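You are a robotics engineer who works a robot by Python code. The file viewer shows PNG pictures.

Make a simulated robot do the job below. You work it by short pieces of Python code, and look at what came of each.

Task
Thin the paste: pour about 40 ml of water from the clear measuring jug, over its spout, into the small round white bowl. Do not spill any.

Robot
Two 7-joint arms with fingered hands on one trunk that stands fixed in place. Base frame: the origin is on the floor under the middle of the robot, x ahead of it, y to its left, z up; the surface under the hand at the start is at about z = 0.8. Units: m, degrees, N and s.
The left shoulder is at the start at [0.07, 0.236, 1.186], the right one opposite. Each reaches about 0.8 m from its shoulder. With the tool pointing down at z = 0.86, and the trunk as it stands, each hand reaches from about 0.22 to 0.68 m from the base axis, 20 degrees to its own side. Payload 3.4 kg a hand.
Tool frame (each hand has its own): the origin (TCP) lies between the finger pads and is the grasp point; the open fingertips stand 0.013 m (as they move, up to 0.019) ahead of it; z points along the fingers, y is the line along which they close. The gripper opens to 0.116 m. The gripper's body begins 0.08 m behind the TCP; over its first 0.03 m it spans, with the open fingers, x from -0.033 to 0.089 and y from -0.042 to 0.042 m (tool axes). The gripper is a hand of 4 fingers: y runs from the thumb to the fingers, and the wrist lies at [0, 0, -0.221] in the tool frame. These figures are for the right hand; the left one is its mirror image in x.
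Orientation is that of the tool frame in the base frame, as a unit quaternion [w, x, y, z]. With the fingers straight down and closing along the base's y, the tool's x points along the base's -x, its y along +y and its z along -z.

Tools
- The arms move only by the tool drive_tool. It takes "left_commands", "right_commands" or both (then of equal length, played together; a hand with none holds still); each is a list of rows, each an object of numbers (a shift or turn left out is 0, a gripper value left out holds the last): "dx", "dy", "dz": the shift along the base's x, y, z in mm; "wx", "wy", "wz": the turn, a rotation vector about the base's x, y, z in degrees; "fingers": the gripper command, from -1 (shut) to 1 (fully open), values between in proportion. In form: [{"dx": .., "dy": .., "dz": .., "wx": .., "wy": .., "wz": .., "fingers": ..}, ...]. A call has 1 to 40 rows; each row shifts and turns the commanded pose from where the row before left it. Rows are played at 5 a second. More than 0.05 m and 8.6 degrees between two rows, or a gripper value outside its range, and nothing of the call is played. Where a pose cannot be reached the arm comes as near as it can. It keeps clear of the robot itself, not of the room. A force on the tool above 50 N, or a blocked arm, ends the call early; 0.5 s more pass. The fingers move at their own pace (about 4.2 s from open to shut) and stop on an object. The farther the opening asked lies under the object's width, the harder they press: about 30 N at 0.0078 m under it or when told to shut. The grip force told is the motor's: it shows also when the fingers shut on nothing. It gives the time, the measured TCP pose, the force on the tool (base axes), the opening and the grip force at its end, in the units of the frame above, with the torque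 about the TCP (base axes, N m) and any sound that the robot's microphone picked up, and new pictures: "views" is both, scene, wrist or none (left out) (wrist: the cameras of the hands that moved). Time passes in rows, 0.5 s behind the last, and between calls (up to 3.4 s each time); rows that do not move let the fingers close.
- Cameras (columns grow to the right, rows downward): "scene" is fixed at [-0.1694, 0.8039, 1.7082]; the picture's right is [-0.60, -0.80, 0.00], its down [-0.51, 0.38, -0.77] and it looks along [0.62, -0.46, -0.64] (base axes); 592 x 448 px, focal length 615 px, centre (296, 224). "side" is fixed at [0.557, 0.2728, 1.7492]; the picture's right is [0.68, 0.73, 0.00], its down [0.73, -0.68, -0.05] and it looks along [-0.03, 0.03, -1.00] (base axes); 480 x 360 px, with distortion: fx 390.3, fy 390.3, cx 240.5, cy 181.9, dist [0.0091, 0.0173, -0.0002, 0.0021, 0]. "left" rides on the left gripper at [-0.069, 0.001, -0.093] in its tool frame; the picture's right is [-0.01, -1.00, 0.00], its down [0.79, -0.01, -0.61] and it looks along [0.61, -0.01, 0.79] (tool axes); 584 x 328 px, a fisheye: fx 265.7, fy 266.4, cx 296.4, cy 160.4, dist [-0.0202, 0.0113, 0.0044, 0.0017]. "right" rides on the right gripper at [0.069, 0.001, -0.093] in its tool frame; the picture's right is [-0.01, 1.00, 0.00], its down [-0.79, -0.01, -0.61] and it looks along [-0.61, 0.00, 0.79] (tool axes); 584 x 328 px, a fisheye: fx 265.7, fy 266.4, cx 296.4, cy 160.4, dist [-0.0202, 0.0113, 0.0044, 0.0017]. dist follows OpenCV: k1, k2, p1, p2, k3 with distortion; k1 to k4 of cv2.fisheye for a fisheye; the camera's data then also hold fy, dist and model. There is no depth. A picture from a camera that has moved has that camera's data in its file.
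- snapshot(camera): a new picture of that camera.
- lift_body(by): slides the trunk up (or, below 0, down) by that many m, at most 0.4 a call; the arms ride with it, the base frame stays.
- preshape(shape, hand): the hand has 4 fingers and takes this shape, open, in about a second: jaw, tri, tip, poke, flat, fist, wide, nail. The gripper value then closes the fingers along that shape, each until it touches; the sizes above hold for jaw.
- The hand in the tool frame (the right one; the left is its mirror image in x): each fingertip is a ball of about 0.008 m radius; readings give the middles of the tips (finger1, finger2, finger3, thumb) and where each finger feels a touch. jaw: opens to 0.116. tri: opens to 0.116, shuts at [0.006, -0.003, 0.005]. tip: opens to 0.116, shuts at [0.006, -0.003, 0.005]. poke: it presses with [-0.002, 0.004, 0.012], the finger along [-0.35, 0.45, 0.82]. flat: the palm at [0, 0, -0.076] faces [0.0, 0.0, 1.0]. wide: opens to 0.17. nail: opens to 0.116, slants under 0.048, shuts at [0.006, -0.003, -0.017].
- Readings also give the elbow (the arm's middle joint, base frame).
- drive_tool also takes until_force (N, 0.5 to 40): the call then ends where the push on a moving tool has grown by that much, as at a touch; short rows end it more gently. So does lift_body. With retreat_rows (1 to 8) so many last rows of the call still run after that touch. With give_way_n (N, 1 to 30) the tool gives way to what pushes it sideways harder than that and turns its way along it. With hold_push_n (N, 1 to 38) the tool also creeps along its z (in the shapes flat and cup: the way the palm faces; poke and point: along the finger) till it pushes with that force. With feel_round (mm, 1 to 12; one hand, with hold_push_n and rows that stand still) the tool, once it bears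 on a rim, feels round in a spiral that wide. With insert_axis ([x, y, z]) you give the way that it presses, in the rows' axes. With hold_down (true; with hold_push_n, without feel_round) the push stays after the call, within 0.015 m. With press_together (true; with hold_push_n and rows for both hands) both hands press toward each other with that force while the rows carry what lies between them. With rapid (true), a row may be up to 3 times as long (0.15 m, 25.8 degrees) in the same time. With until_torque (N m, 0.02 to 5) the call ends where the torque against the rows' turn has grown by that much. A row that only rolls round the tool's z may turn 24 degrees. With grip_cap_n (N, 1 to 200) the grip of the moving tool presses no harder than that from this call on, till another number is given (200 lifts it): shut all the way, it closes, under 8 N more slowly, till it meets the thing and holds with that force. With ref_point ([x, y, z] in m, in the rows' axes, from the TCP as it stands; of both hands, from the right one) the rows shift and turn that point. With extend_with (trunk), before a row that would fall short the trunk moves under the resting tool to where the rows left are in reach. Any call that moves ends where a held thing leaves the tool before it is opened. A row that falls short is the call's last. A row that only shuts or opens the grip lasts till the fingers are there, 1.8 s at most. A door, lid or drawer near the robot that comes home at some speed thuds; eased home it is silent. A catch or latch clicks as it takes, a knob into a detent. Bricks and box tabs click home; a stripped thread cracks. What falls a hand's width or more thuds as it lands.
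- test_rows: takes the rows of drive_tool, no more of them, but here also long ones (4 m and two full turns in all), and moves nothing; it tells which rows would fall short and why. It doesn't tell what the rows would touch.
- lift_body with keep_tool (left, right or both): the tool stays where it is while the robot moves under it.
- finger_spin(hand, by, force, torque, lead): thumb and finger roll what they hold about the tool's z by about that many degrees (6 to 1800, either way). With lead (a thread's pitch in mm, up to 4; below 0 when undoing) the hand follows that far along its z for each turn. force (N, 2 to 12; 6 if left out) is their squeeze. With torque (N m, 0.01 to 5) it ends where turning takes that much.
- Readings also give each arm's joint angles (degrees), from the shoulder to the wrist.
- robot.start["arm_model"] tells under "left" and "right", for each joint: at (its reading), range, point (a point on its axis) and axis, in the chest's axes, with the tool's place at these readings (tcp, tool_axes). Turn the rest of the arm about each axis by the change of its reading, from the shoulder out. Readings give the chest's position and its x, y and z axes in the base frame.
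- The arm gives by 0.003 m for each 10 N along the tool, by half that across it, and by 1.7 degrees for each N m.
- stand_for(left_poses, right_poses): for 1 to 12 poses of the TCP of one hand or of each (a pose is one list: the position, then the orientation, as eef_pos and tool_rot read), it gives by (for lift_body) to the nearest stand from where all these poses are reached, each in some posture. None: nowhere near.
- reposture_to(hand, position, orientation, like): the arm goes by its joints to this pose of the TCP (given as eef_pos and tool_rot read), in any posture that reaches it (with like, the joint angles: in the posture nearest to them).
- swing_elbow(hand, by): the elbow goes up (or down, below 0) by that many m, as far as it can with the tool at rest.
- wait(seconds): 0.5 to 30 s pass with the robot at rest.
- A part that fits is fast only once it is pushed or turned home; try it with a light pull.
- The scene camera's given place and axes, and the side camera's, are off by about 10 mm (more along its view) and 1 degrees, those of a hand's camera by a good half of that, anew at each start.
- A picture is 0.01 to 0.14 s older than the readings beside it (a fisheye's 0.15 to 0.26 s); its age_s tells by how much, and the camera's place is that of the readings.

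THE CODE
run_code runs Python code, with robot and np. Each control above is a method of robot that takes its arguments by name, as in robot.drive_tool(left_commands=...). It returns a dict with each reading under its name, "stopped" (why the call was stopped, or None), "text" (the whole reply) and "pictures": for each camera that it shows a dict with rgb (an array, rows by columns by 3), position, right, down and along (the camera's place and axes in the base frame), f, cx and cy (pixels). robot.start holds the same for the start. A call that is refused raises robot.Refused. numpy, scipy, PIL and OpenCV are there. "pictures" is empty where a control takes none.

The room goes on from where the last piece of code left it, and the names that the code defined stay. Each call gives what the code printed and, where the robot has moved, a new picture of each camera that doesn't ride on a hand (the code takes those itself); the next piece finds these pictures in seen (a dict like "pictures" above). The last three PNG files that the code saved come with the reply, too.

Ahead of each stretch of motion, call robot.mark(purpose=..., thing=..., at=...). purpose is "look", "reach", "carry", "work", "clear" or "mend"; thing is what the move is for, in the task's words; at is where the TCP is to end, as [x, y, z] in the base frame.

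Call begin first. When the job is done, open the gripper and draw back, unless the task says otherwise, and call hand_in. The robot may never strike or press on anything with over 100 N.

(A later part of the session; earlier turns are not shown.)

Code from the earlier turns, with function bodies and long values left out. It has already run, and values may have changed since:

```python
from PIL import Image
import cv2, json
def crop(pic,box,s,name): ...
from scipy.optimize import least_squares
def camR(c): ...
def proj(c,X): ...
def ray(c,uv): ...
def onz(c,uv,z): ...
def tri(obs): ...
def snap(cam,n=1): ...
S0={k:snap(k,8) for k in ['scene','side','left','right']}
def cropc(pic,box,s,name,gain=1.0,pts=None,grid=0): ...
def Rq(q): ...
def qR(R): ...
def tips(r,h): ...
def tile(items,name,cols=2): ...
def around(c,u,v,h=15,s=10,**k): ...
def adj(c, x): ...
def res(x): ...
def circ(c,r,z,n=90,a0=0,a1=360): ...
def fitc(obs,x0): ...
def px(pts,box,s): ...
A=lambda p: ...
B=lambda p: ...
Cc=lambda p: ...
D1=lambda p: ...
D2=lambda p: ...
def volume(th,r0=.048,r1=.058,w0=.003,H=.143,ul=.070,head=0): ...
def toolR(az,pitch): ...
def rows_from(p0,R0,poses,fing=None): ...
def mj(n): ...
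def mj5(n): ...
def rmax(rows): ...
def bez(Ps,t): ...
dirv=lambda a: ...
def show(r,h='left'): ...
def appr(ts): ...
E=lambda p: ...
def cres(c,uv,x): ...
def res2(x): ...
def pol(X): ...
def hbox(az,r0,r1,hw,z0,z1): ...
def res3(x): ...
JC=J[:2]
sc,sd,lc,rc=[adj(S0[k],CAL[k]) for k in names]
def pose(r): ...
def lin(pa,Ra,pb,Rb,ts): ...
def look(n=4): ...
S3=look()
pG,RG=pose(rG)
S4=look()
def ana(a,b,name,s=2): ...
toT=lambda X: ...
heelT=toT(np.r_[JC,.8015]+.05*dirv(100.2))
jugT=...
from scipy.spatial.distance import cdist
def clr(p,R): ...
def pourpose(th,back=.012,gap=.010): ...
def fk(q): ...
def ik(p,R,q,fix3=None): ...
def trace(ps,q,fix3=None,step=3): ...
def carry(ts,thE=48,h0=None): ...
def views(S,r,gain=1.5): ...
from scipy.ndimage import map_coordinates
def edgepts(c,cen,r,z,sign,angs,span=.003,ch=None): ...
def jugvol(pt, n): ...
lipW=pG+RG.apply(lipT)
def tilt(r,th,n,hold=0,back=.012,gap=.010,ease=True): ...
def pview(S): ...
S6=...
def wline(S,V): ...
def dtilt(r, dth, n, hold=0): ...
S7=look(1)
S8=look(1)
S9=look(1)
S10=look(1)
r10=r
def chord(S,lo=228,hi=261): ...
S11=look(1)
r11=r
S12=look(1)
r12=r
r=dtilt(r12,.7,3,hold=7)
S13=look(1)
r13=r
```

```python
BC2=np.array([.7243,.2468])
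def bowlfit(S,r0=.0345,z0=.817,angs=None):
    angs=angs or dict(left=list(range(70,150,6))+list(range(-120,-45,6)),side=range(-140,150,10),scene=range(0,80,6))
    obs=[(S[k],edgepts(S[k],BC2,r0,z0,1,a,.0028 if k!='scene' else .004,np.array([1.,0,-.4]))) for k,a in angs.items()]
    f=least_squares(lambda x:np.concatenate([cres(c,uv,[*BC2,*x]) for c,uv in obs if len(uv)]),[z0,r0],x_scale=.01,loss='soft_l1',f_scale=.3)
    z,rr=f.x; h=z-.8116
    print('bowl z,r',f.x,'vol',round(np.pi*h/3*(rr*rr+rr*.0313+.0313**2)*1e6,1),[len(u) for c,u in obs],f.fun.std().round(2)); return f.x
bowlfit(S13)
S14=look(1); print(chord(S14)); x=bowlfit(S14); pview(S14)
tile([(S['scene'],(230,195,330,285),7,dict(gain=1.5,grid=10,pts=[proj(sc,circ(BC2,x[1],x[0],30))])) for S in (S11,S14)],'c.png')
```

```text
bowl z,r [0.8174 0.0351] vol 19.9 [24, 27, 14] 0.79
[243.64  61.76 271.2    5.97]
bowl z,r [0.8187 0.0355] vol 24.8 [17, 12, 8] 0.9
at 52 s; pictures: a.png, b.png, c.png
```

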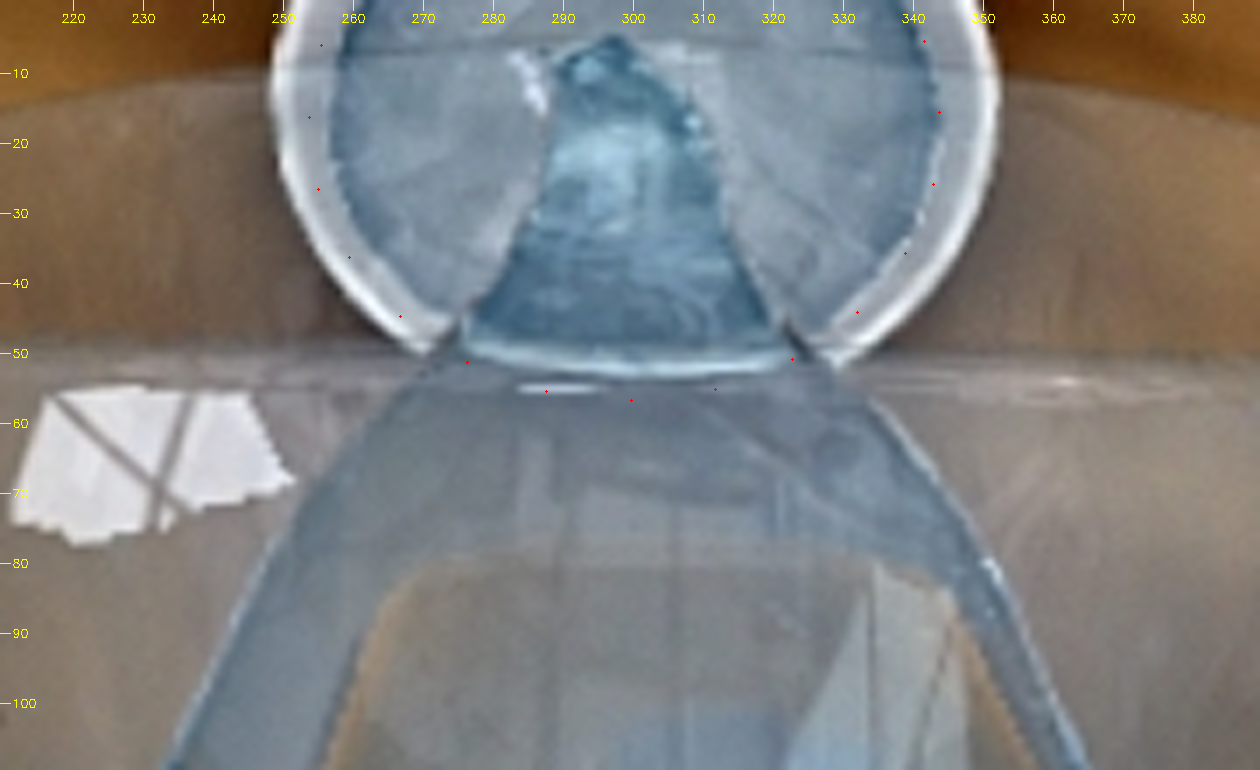

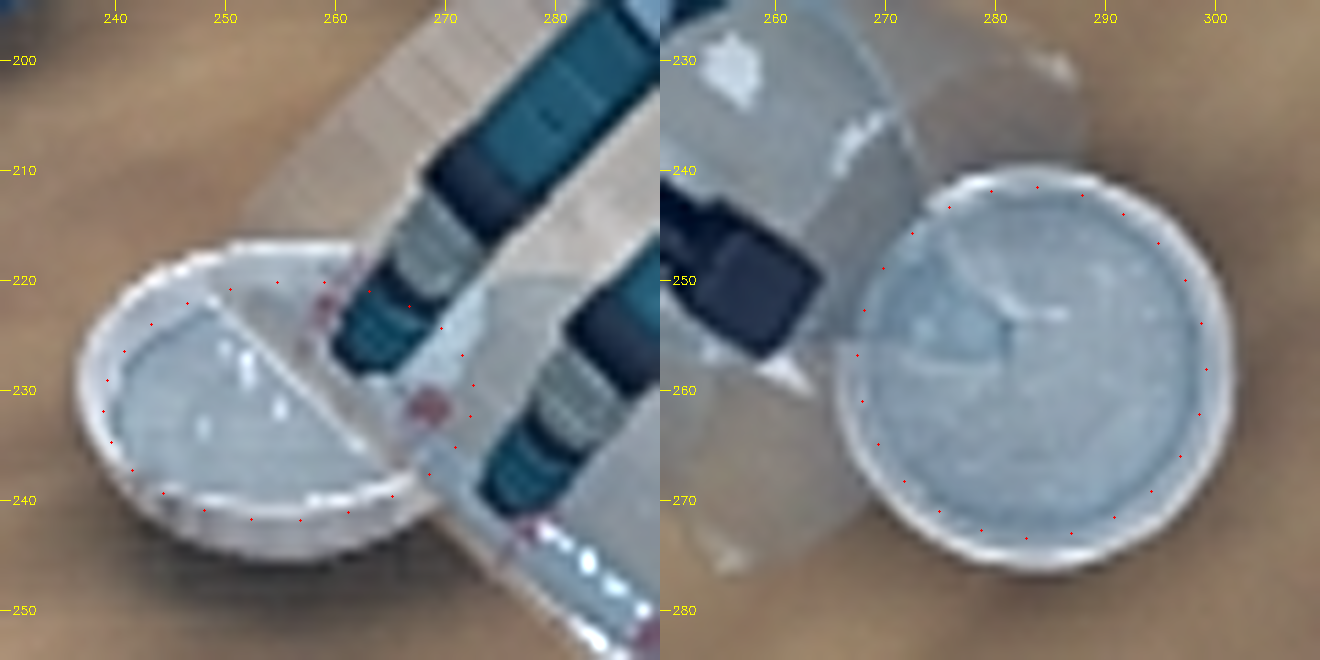

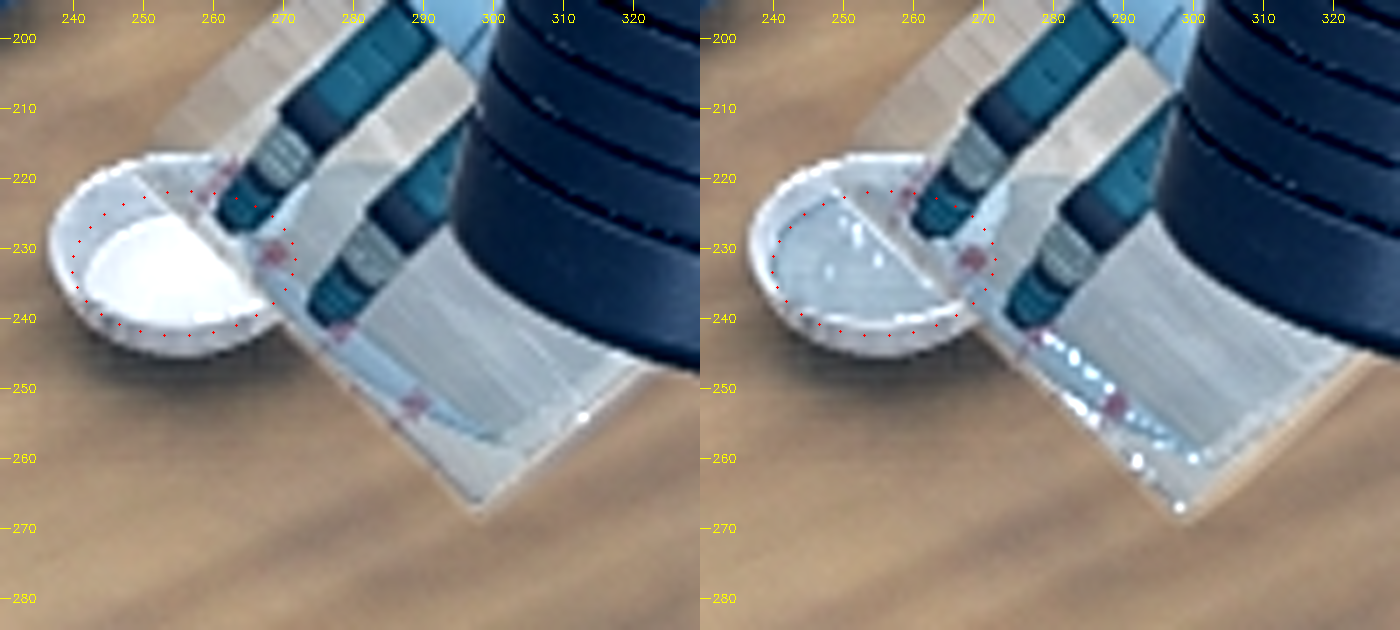

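```python
r=dtilt(r13,.35,2,hold=6); S15=look(1); r15=r; print(chord(S15)); x=bowlfit(S15,.0365,.8205); pview(S15)
```

```text
t 57.4 None [13.9643 61.8864  0.2272] lip [0.713  0.2457 0.8627] (np.float64(0.0102), np.float64(0.0275)) [0.0, -0.06, -4.32] 0.1036 []
[241.85  61.76 255.18   4.61]
bowl z,r [0.821  0.0373] vol 34.8 [23, 16, 14] 0.87
at 57 s; pictures: scene, side, a.png, b.png, c.png
```

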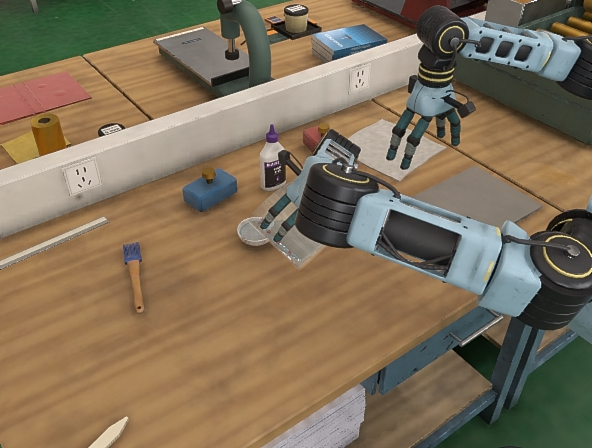

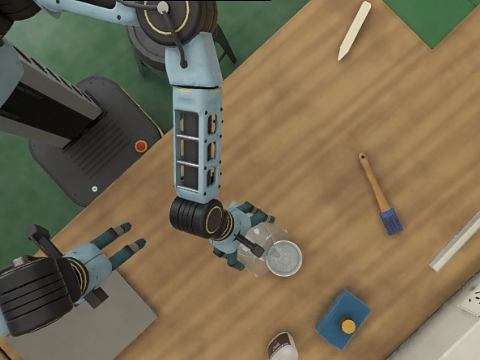

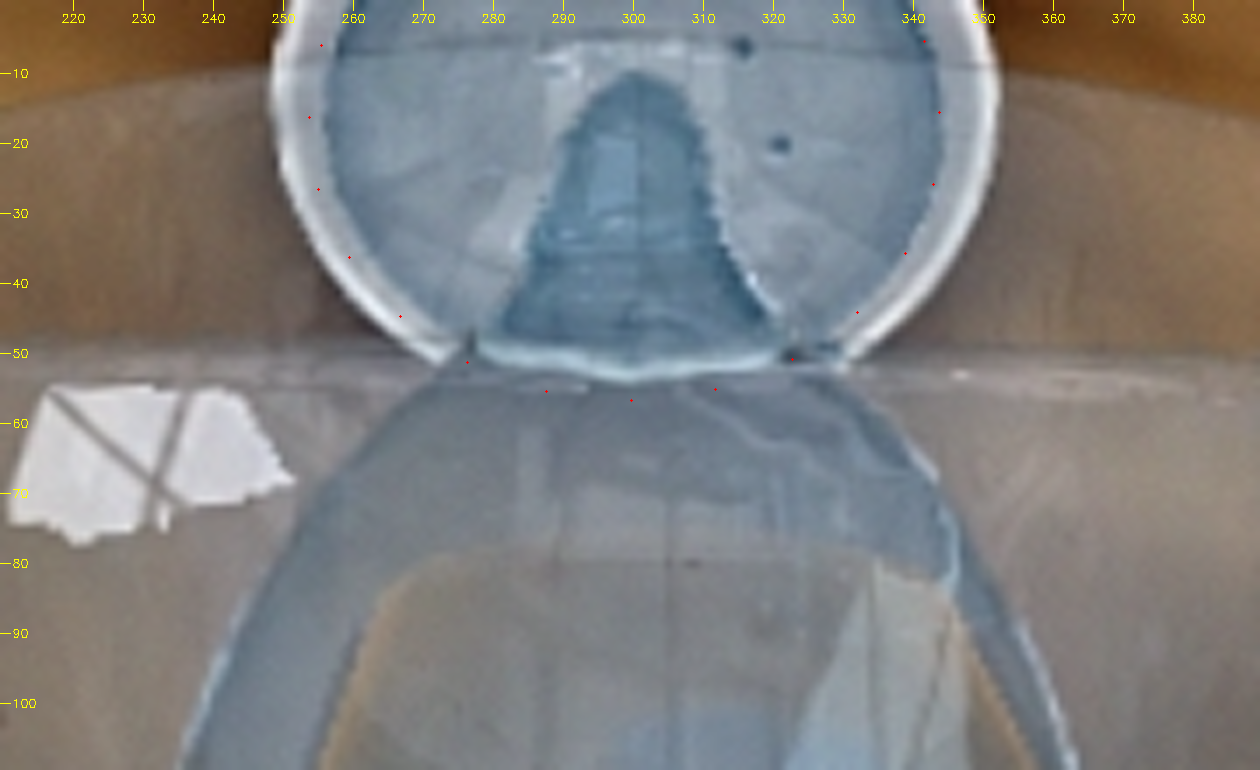

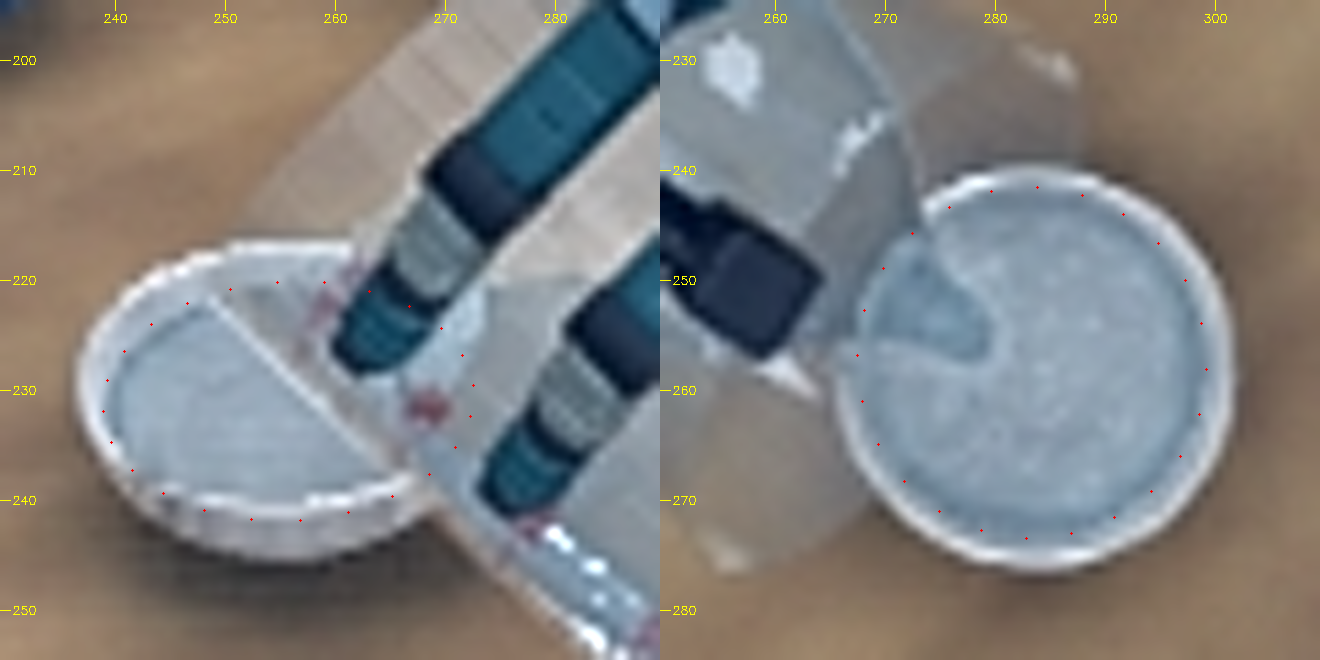

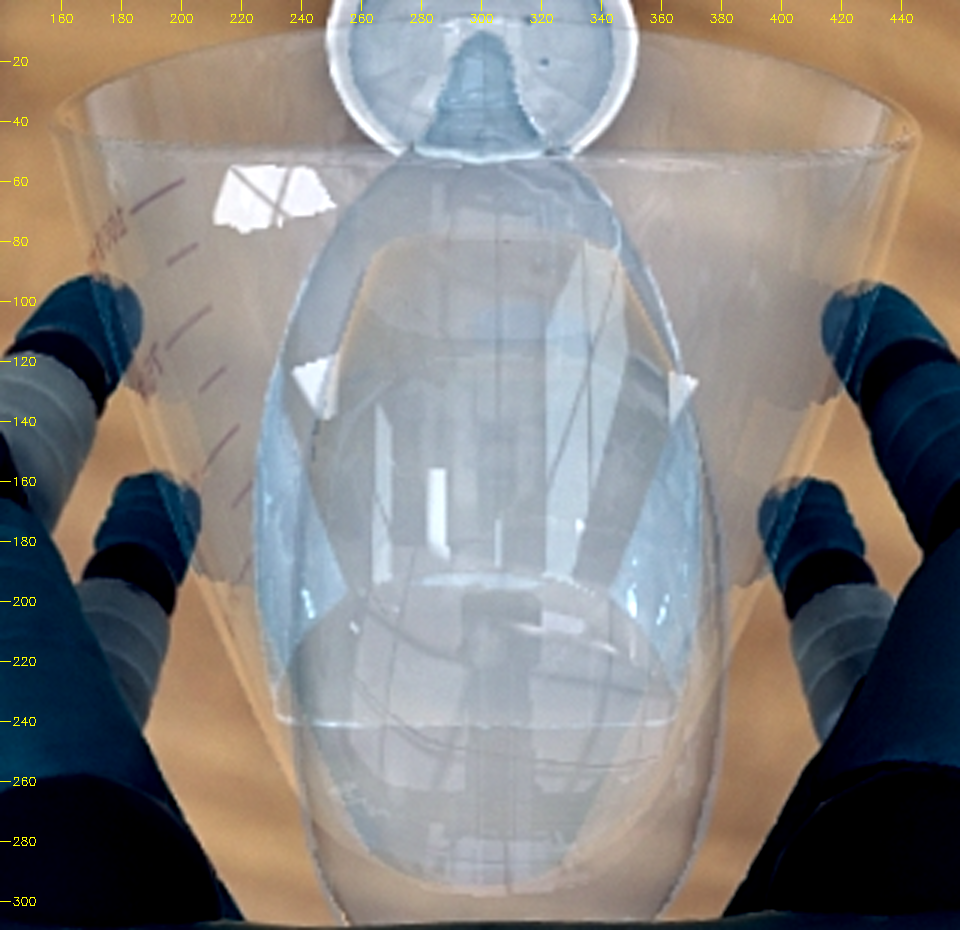

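```python
S16=look(6); print(chord(S16)); x=bowlfit(S16,.0365,.8205)
def sidelevel(S,V0):
    c=S['left']; a=c['rgbf']; g=cv2.GaussianBlur(((a[...,0]-a[...,2])/a.sum(2)).astype(np.float32),(0,0),.7)
    W,h=wline(S,V0); q=proj(S3['left'],W); n=camR(S3['left']).T@(camR(c)@[0,0,1]); out=[]
    for v in (70,80,90,100,110,120):
        e=[]
        for sgn in (-1,1):
            m=(sgn*(q[:,0]-299)>0)&(q[:,1]<170); o=np.argsort(q[m,1]); u0=np.interp(v,q[m,1][o],q[m,0][o])
            us=u0+sgn*np.linspace(-12,4,65); val=np.mean([map_coordinates(g,[np.full(65,v+dv),us+sgn*.45*dv],order=3) for dv in (-2,-1,0,1,2)],0); e.append(us[np.argmax(np.gradient(val))])
        out.append(e[1]-e[0])
    return np.array(out)
for nme,S,V in (('7',S7,298),('8',S8,298),('9',S9,298),('10',S10,298),('11',S11,298),('12',S12,295),('13',S13,277),('14',S14,271),('15',S15,260),('16',S16,260)):
    w=sidelevel(S,V); Vs=np.arange(220,330,10); ws=[]
    for Vv in Vs:
        q=proj(S3['left'],wline(S,Vv)[0]); e=[]
        for sgn in (-1,1):
            m=(sgn*(q[:,0]-299)>0)&(q[:,1]<170); o=np.argsort(q[m,1]); e.append(np.interp([70,80,90,100,110,120],q[m,1][o],q[m,0][o]))
        ws.append(e[1]-e[0])
    ws=np.array(ws); est=np.array([np.interp(w[i],ws[:,i],Vs) for i in range(6)])
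    print(nme,w.round(1),est.round(0),np.median(est).round(1),chord(S))
tile([(S11['left'],(210,0,390,130),4,dict(gain=2.5,grid=10)),(S16['left'],(210,0,390,130),4,dict(gain=2.5,grid=10))],'a.png')
tile([(S16['scene'],(230,208,282,252),14,dict(grid=5,gain=1.5,pts=[proj(sc,circ(BC2,x[1],x[0],40))])),(S16['side'],(258,236,310,280),14,dict(grid=5,gain=1.5,pts=[proj(sd,circ(BC2,x[1],x[0],40))]))],'b.png',2)
```

```text
[241.54  61.76 252.44   4.37]
bowl z,r [0.8215 0.0373] vol 36.5 [22, 15, 14] 0.88
code35:4: RuntimeWarning: invalid value encountered in divide
  c=S['left']; a=c['rgbf']; g=cv2.GaussianBlur(((a[...,0]-a[...,2])/a.sum(2)).astype(np.float32),(0,0),.7)
7 [ 64.2  78.9  90.6 100.1 107.9 114.3] [254. 243. 233. 224. 220. 220.] 228.8 [254.77  56.52 298.74  -1.17]
8 [ 67.9  81.6  92.6 101.6 109.  115.1] [251. 241. 232. 222. 220. 220.] 227.1 [254.28  57.21 303.51   0.49]
9 [ 73.5  85.8  95.7 104.  110.8 116.4] [248. 238. 229. 220. 220. 220.] 224.3 [251.56  58.32 295.49   1.86]
10 [ 77.6  88.8  98.  105.8 112.1 117.4] [245. 235. 227. 220. 220. 220.] 223.3 [250.24  59.2  295.81   3.47]
11 [ 80.3  90.9  99.7 107.  113.1 118. ] [242. 234. 225. 220. 220. 220.] 222.6 [249.52  59.84 298.12   4.8 ]
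12 [ 83.6  93.3 101.4 108.2 113.8 118.4] [237. 229. 221. 220. 220. 220.] 220.3 [247.52  60.88 294.54   6.34]
13 [ 80.7  90.4  98.6 105.3 110.9 115.6] [222. 220. 220. 220. 220. 220.] 220.0 [244.28  61.76 276.98   6.46]
14 [ 78.5  88.5  96.8 103.8 109.6 114.3] [220. 220. 220. 220. 220. 220.] 220.0 [243.64  61.76 271.2    5.97]
15 [ 74.3  84.9  93.6 100.9 107.  112. ] [220. 220. 220. 220. 220. 220.] 220.0 [241.85  61.76 255.18   4.61]
16 [ 74.3  84.9  93.6 100.9 107.  112. ] [220. 220. 220. 220. 220. 220.] 220.0 [241.54  61.76 252.44   4.37]
at 61 s; pictures: a.png, b.png
```

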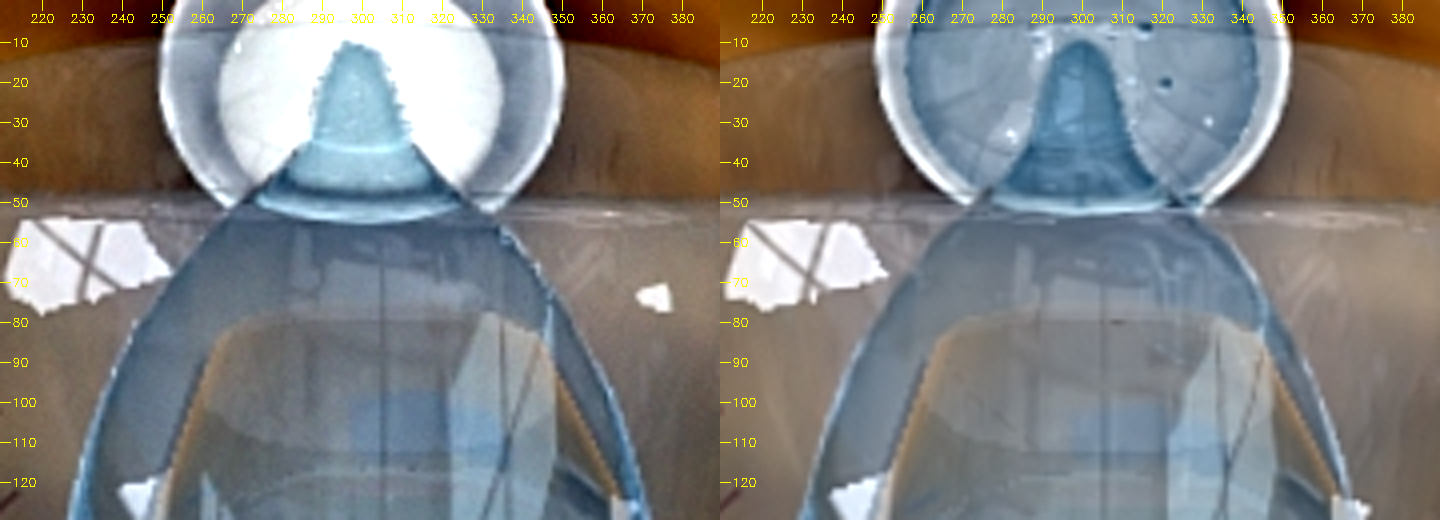

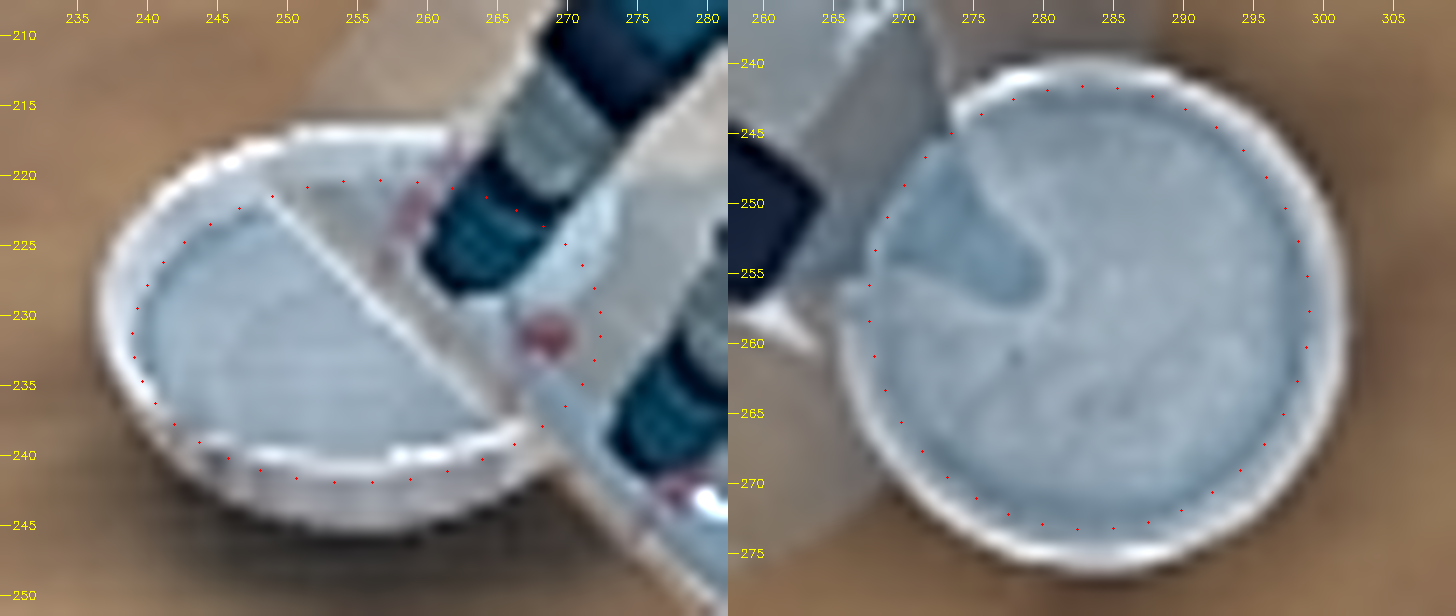

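```python
VV=[64,70,80,90,100,110,120]
def widths(S,V):
    q=proj(S3['left'],wline(S,V)[0]); e=[]
    for sgn in (-1,1):
        m=(sgn*(q[:,0]-299)>0)&(q[:,1]<170); o=np.argsort(q[m,1]); e.append(np.interp(VV,q[m,1][o],q[m,0][o]))
    return e
def sidelevel(S,V0):
    a=S['left']['rgbf']; g=cv2.GaussianBlur(((a[...,0]-a[...,2])/(a.sum(2)+1)).astype(np.float32),(0,0),.7); U=widths(S,V0); out=[]
    for i,v in enumerate(VV):
        e=[]
        for sgn,u in zip((-1,1),U):
            us=u[i]+sgn*np.linspace(-12,4,65); val=np.mean([map_coordinates(g,[np.full(65,v+dv),us+sgn*.45*dv],order=3) for dv in (-2,-1,0,1,2)],0); e.append(us[np.argmax(np.gradient(val))])
        out.append(e[1]-e[0])
    return np.array(out)
for nme,S,V in (('7',S7,298),('8',S8,298),('9',S9,298),('10',S10,298),('11',S11,298),('12',S12,295),('13',S13,277),('14',S14,271),('15',S15,260),('16',S16,260)):
    w=sidelevel(S,V); Vs=np.arange(190,330,10); ws=np.array([np.diff(widths(S,v),axis=0)[0] for v in Vs]); est=np.array([np.interp(w[i],ws[:,i],Vs) for i in range(len(VV))])
    print(nme,est.round(0),est.mean().round(1),chord(S))
for S,r0,z0 in ((S12,.028,.810),(S13,.0345,.817),(S14,.0355,.819),(S15,.0365,.8205),(S16,.0365,.8205)):
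    obs=[(S[k],edgepts(S[k],BC2,r0,z0,1,a,.0025)) for k,a in dict(left=list(range(76,130,4))+list(range(-102,-48,4)),scene=range(0,60,4)).items()]
    f=least_squares(lambda x:np.concatenate([cres(c,uv,[*BC2,*x]) for c,uv in obs if len(uv)]),[z0,r0],x_scale=.01); print(f.x,[len(u) for c,u in obs])
```

```text
7 [276. 292. 284. 288. 260. 299. 302.] 285.9 [254.77  56.52 298.74  -1.17]
8 [279. 283. 272. 289. 252. 290. 293.] 279.7 [254.28  57.21 303.51   0.49]
9 [290. 283. 280. 290. 294. 300. 305.] 291.8 [251.56  58.32 295.49   1.86]
10 [281. 275. 287. 291. 293. 294. 292.] 287.5 [250.24  59.2  295.81   3.47]
11 [278. 279. 283. 290. 295. 296. 296.] 288.2 [249.52  59.84 298.12   4.8 ]
12 [269. 267. 279. 282. 287. 290. 291.] 280.6 [247.52  60.88 294.54   6.34]
13 [253. 250. 262. 268. 270. 274. 273.] 264.3 [244.28  61.76 276.98   6.46]
14 [243. 242. 252. 253. 260. 271. 272.] 256.2 [243.64  61.76 271.2    5.97]
15 [243. 239. 239. 253. 255. 256. 259.] 249.0 [241.85  61.76 255.18   4.61]
16 [241. 239. 244. 253. 254. 256. 259.] 249.4 [241.54  61.76 252.44   4.37]
[0.8065 0.0292] [28, 15]
[0.8186 0.0348] [27, 13]
[0.8209 0.0359] [21, 15]
[0.8214 0.037 ] [24, 15]
[0.8222 0.0368] [25, 15]
at 61 s; pictures: none, as the robot has not moved
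```

```python
pa,Ra=pose(r15); pS_,RS_=pourpose(61.9); off=pa-pS_
hEnd=pG+[0,0,.015]+RG.apply(heelT)
def back(s):
    k=.17
    if s<k:
        f=s/k; p,R=pourpose(61.9+(48-61.9)*f,gap=.010+.003*f); return p+off*(1-f),R
    return carry([1-(s-k)/(1-k)],h0=hEnd)[0]
ps=[back(s_) for s_ in mj(40)]; rows=rows_from(pa,Ra,ps); print(rmax(rows),np.min([clr(*p) for p in ps],0),ps[-1][0])
brush=np.linspace([.675,.556,.812],[.87,.47,.815],30); print('brush',min(cdist(p+R.apply(jugT),brush).min() for p,R in ps))
tx=robot.test_rows(left_commands=rows)['text']; print(tx)
if tx.startswith('every row'):
    robot.mark(purpose='carry',thing='clear measuring jug',at=pG.tolist())
    r=robot.drive_tool(left_commands=rows); show(r); rB=r
    S17=look(4); ana(S4['left'],S17['left'],'a.png')
    tile([(S0['scene'],(215,190,335,290),6,dict(gain=1.5)),(S17['scene'],(215,190,335,290),6,dict(gain=1.5)),(S0['side'],(200,190,320,290),6,dict(gain=1.5)),(S17['side'],(200,190,320,290),6,dict(gain=1.5))],'b.png')
```

```text
(np.float64(19.994074947343773), np.float64(4.95045270657139)) [0.0103 0.0277] [0.4894 0.507  0.9071]
brush 0.10153693496123398
every row is in reach
left fingertips at the last pose, as now bent (base frame): [[0.431, 0.501, 0.926], [0.434, 0.502, 0.888], [0.545, 0.521, 0.888], [0.547, 0.522, 0.925]]
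t 72.7 stopped None
  eef_pos [0.4909, 0.5059, 0.9061]
  tool_rot [-0.45, 0.546, -0.455, -0.54]
  ft_force [-0.5, -0.3, -3.5]
  wrist_torque [-0.11, -0.01, 0.04]
  gripper_width 0.1036
  finger_force 30.3
  fingertips [[-0.0191, 0.0584, 0.0051], [0.0191, 0.0565, 0.0051], [0.0196, -0.0572, 0.0051], [-0.018, -0.0592, 0.0051]]
  joint angles [75.4, 30.9, -124.5, 56.5, -140.9, 114.6, 47.7]
  elbow [0.3026, 0.3549, 1.11]
  az,pitch,roll [100.3889   0.6331   0.    ]
at 73 s; pictures: scene, side, a.png, b.png
```

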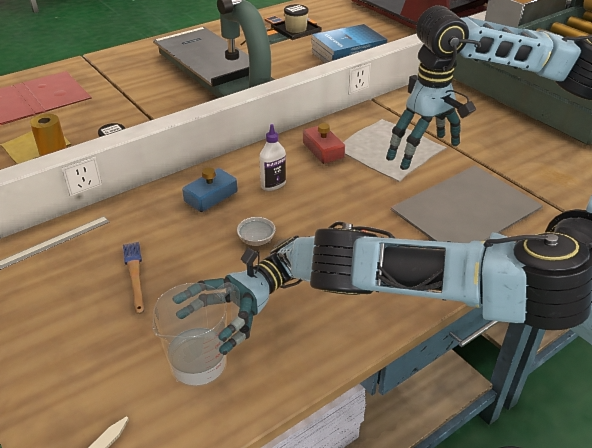

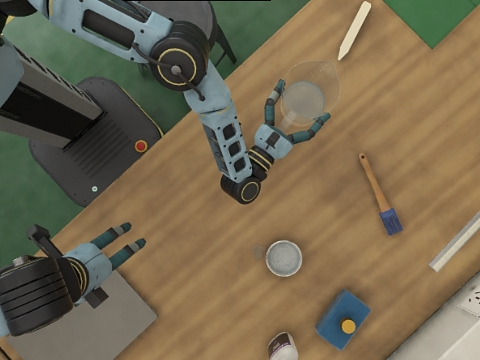

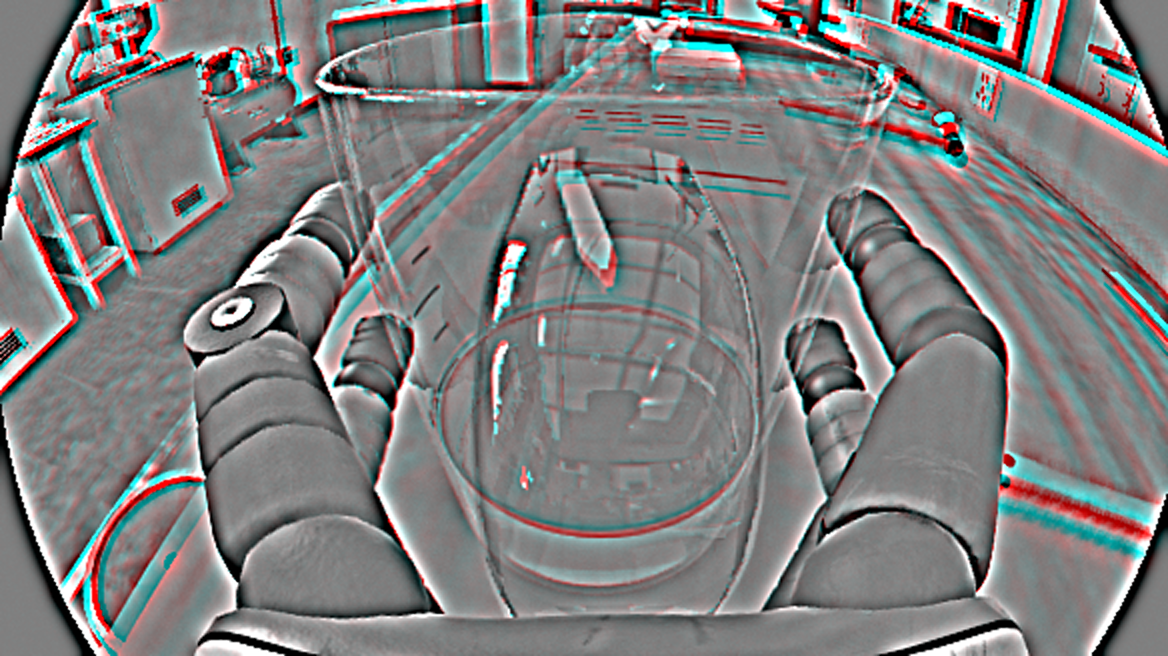

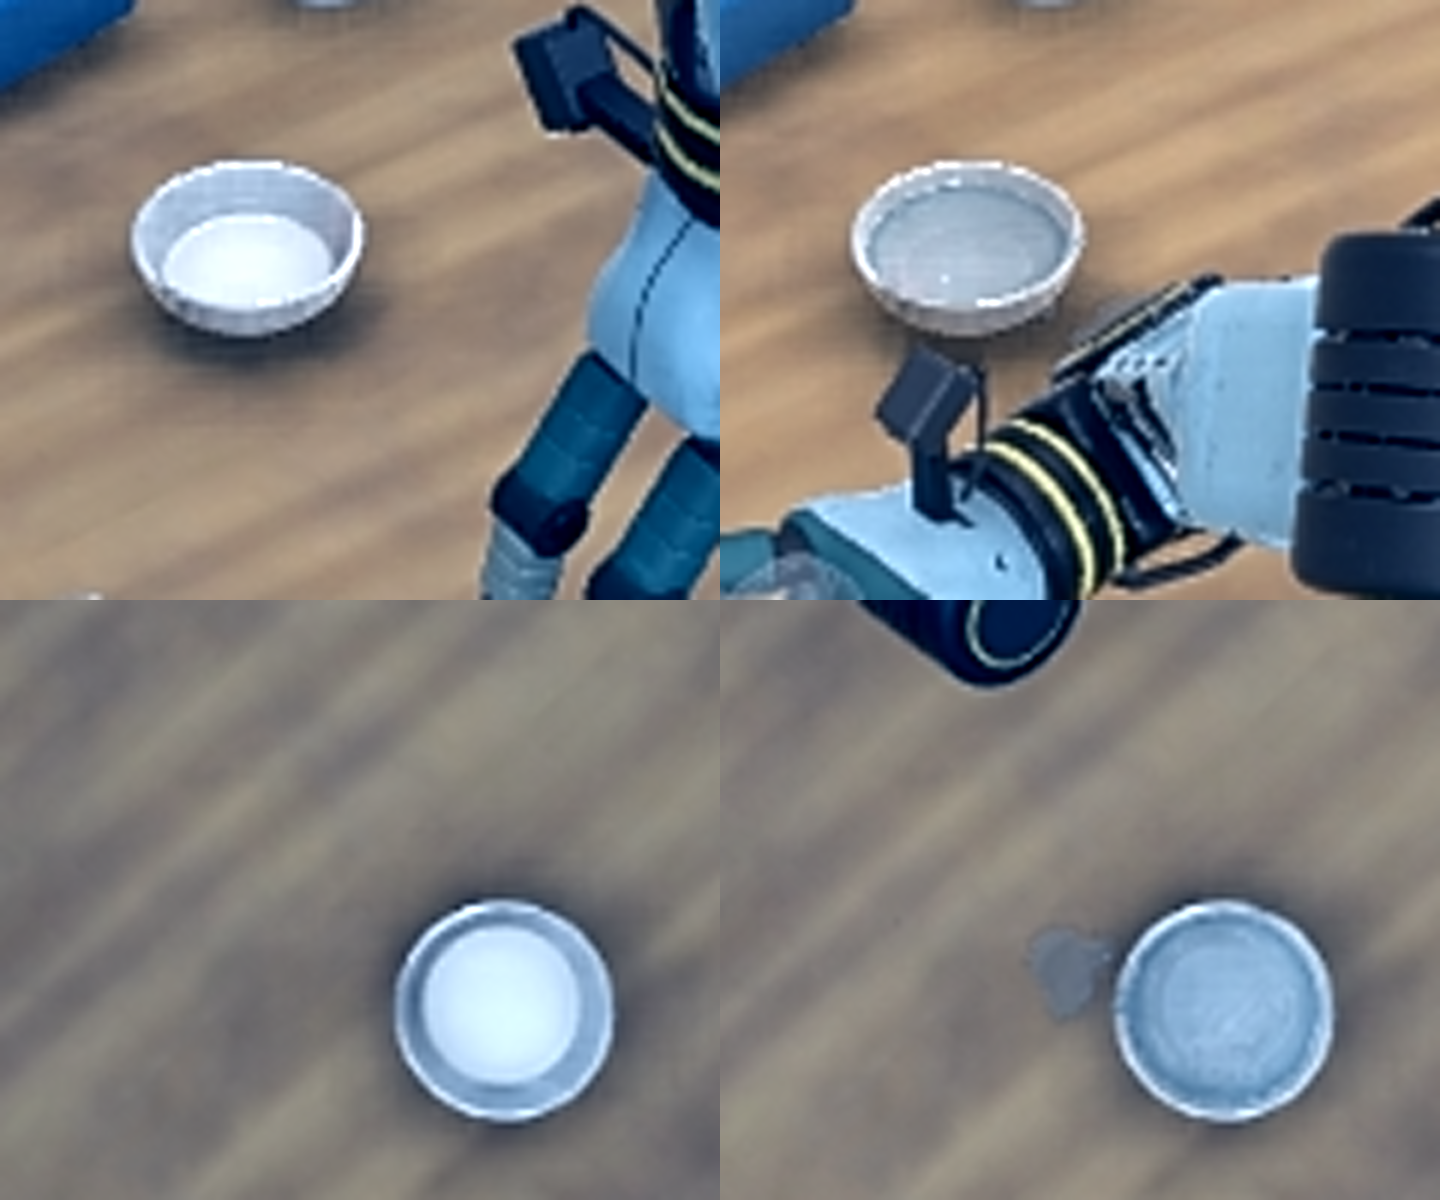

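```python
S18=look(4)
def uplevel(S,z0):
    a=S['left']['rgbf']; g=cv2.GaussianBlur(a[...,0].astype(np.float32),(0,0),.6); out=[]
    for angs,sg in ((range(70,131,3),1),(range(-115,-44,3),-1)):
        zs=np.linspace(z0-.006,z0+.006,121); prof=[]
        for z in zs:
            uv=proj(S3['left'],[np.r_[JC,z]+(.0484+(z-.804)*.057)*dirv(t) for t in angs]); prof.append(map_coordinates(g,uv[:,::-1].T,order=1).mean())
        d=np.convolve(np.gradient(prof)*sg,np.ones(7),'same'); out.append(zs[np.argmax(d)])
    return np.array(out)
a4,a3=uplevel(S4,.843),uplevel(S3,.843); 
for S in (S17,S18): b=uplevel(S,.838); print(a3,a4,b,'ml',((a3+a4)/2-b).mean()*np.pi*.0505**2*1e6)
obs=[(S18[k],edgepts(S18[k],BC2,.037,.822,1,a,.003)) for k,a in dict(side=range(-90,90,10),scene=range(-100,50,6)).items()]
f=least_squares(lambda x:np.r_[np.concatenate([cres(c,uv,[*BC2,*x]) for c,uv in obs if len(uv)]),(x[1]-.0369)/.0002],[.822,.037],x_scale=.01,loss='soft_l1',f_scale=.3); z,rr=f.x; print(f.x,np.pi*(z-.8116)/3*(rr*rr+rr*.0313+.0313**2)*1e6)
rb=lambda S:(lambda a:(a[...,0]-a[...,2])/(a.sum(2)+1))(S['side']['rgbf'])
d=rb(S0)-rb(S18); m=d[238:266,245:265]-np.median(d[270:290,230:250]); print('patch cm2',(m>m.max()*.4).sum()*(.95/390*100)**2,onz(sd,(258,251),.802))
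Image.fromarray(np.clip(128+d*2500,0,255).astype(np.uint8)).resize((960,720)).save('a.png')
tile([(S['side'],(240,230,290,275),9,dict(gain=2.5)) for S in (S11,S12,S13,S14,S16,S18)],'b.png',3)
```

```text
[0.8427 0.8405] [0.8425 0.8401] [0.8386 0.8359] ml 33.64975599223325
[0.8427 0.8405] [0.8425 0.8401] [0.8386 0.8359] ml 33.64975599223325
[0.8219 0.0369] 37.81500407333982
patch cm2 7.9510190664036795 [[0.6748 0.212  0.802 ]]
at 73 s; pictures: a.png, b.png
```

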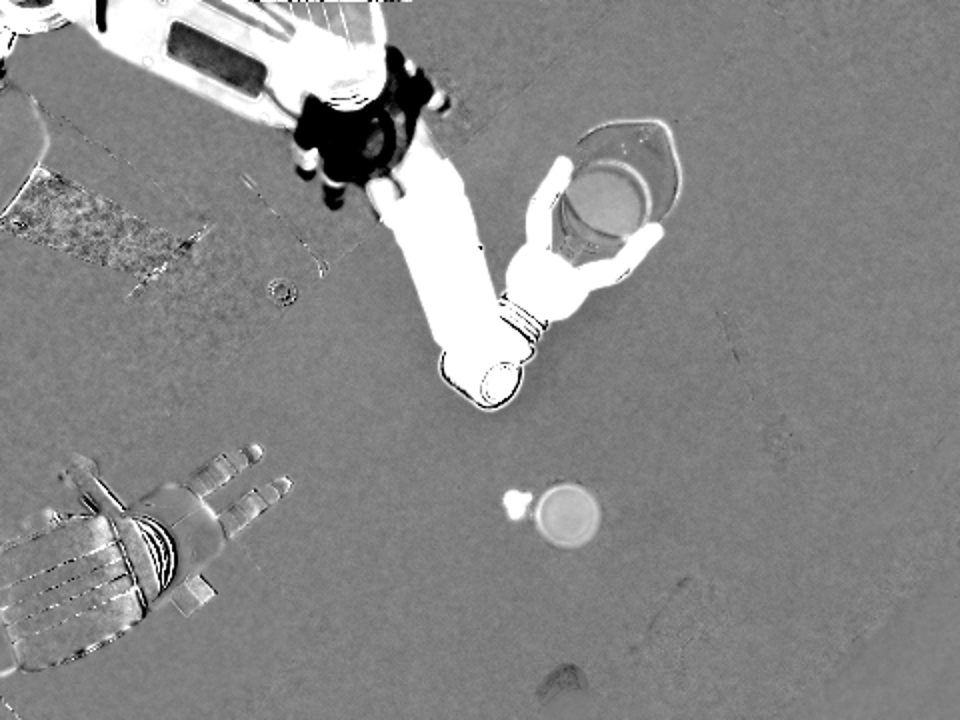

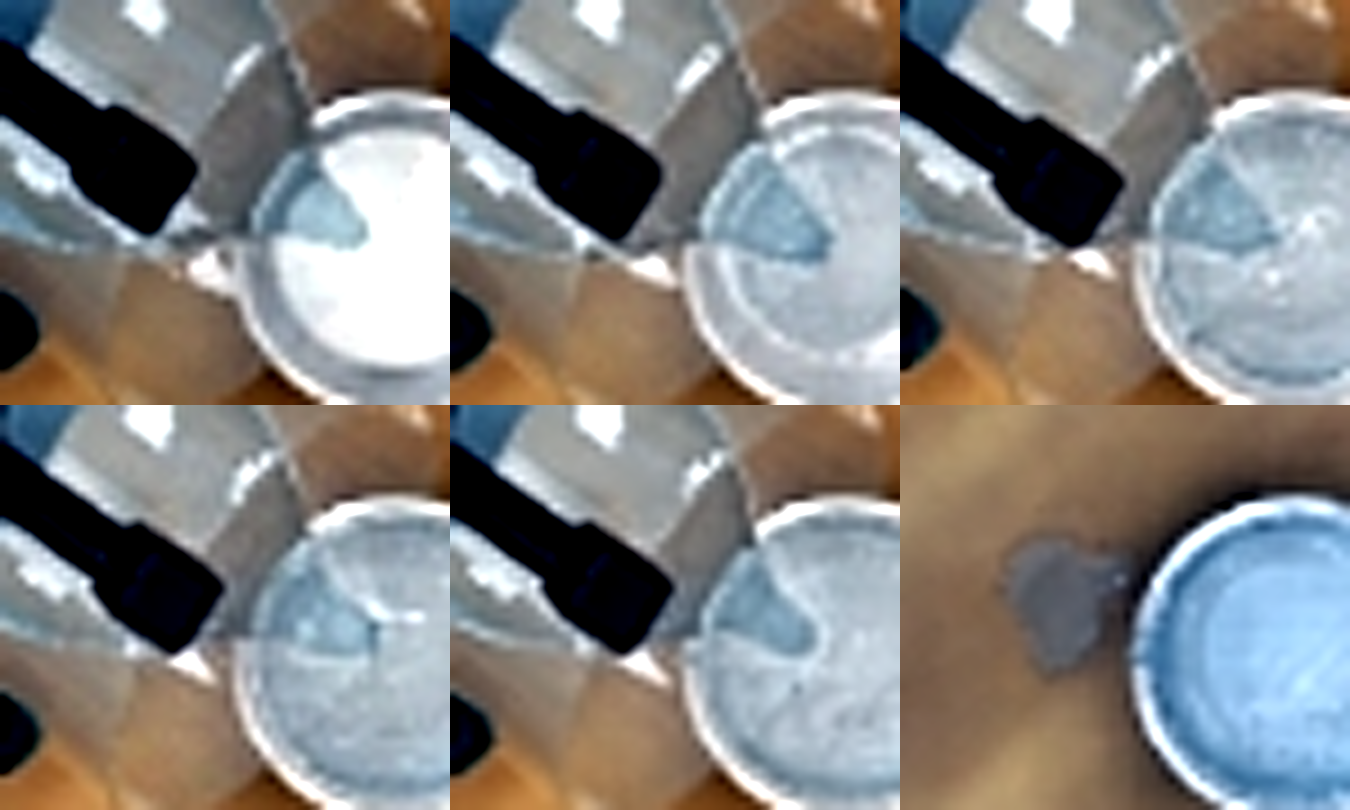

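```python
tile([(S['left'],(205,135,395,300),4,dict(gain=4,grid=10)) for S in (S4,S18)],'a.png')
import io
def plot(curves,name,W=1200,H=400):
    im=np.full((H*len(curves),W,3),255,np.uint8)
    for k,(xs,ys) in enumerate(curves):
        lo=min(y.min() for y in ys); hi=max(y.max() for y in ys)
        X=lambda x:((x-xs[0])/(xs[-1]-xs[0])*(W-40)+20)
        for x_ in xs[::2]: cv2.line(im,(int(X(x_)),k*H),(int(X(x_)),k*H+H),(230,230,230)); cv2.putText(im,str(x_),(int(X(x_))-10,k*H+H-4),0,.35,(0,0,0))
        for y,c in zip(ys,[(255,0,0),(0,150,0),(0,0,255),(0,0,0)]):
            cv2.polylines(im,[np.c_[X(xs),k*H+H-20-(y-lo)/(hi-lo)*(H-40)].astype(np.int32)],False,c,1,cv2.LINE_AA)
    Image.fromarray(im).save(name)
plot([(np.arange(a,b),[S['left']['rgbf'][a:b,288:310,0].mean(1) for S in (S3,S4,S18)]) for a,b in ((135,170),(250,300),(38,90))],'b.png')
```

```text
at 73 s; pictures: a.png, b.png
```

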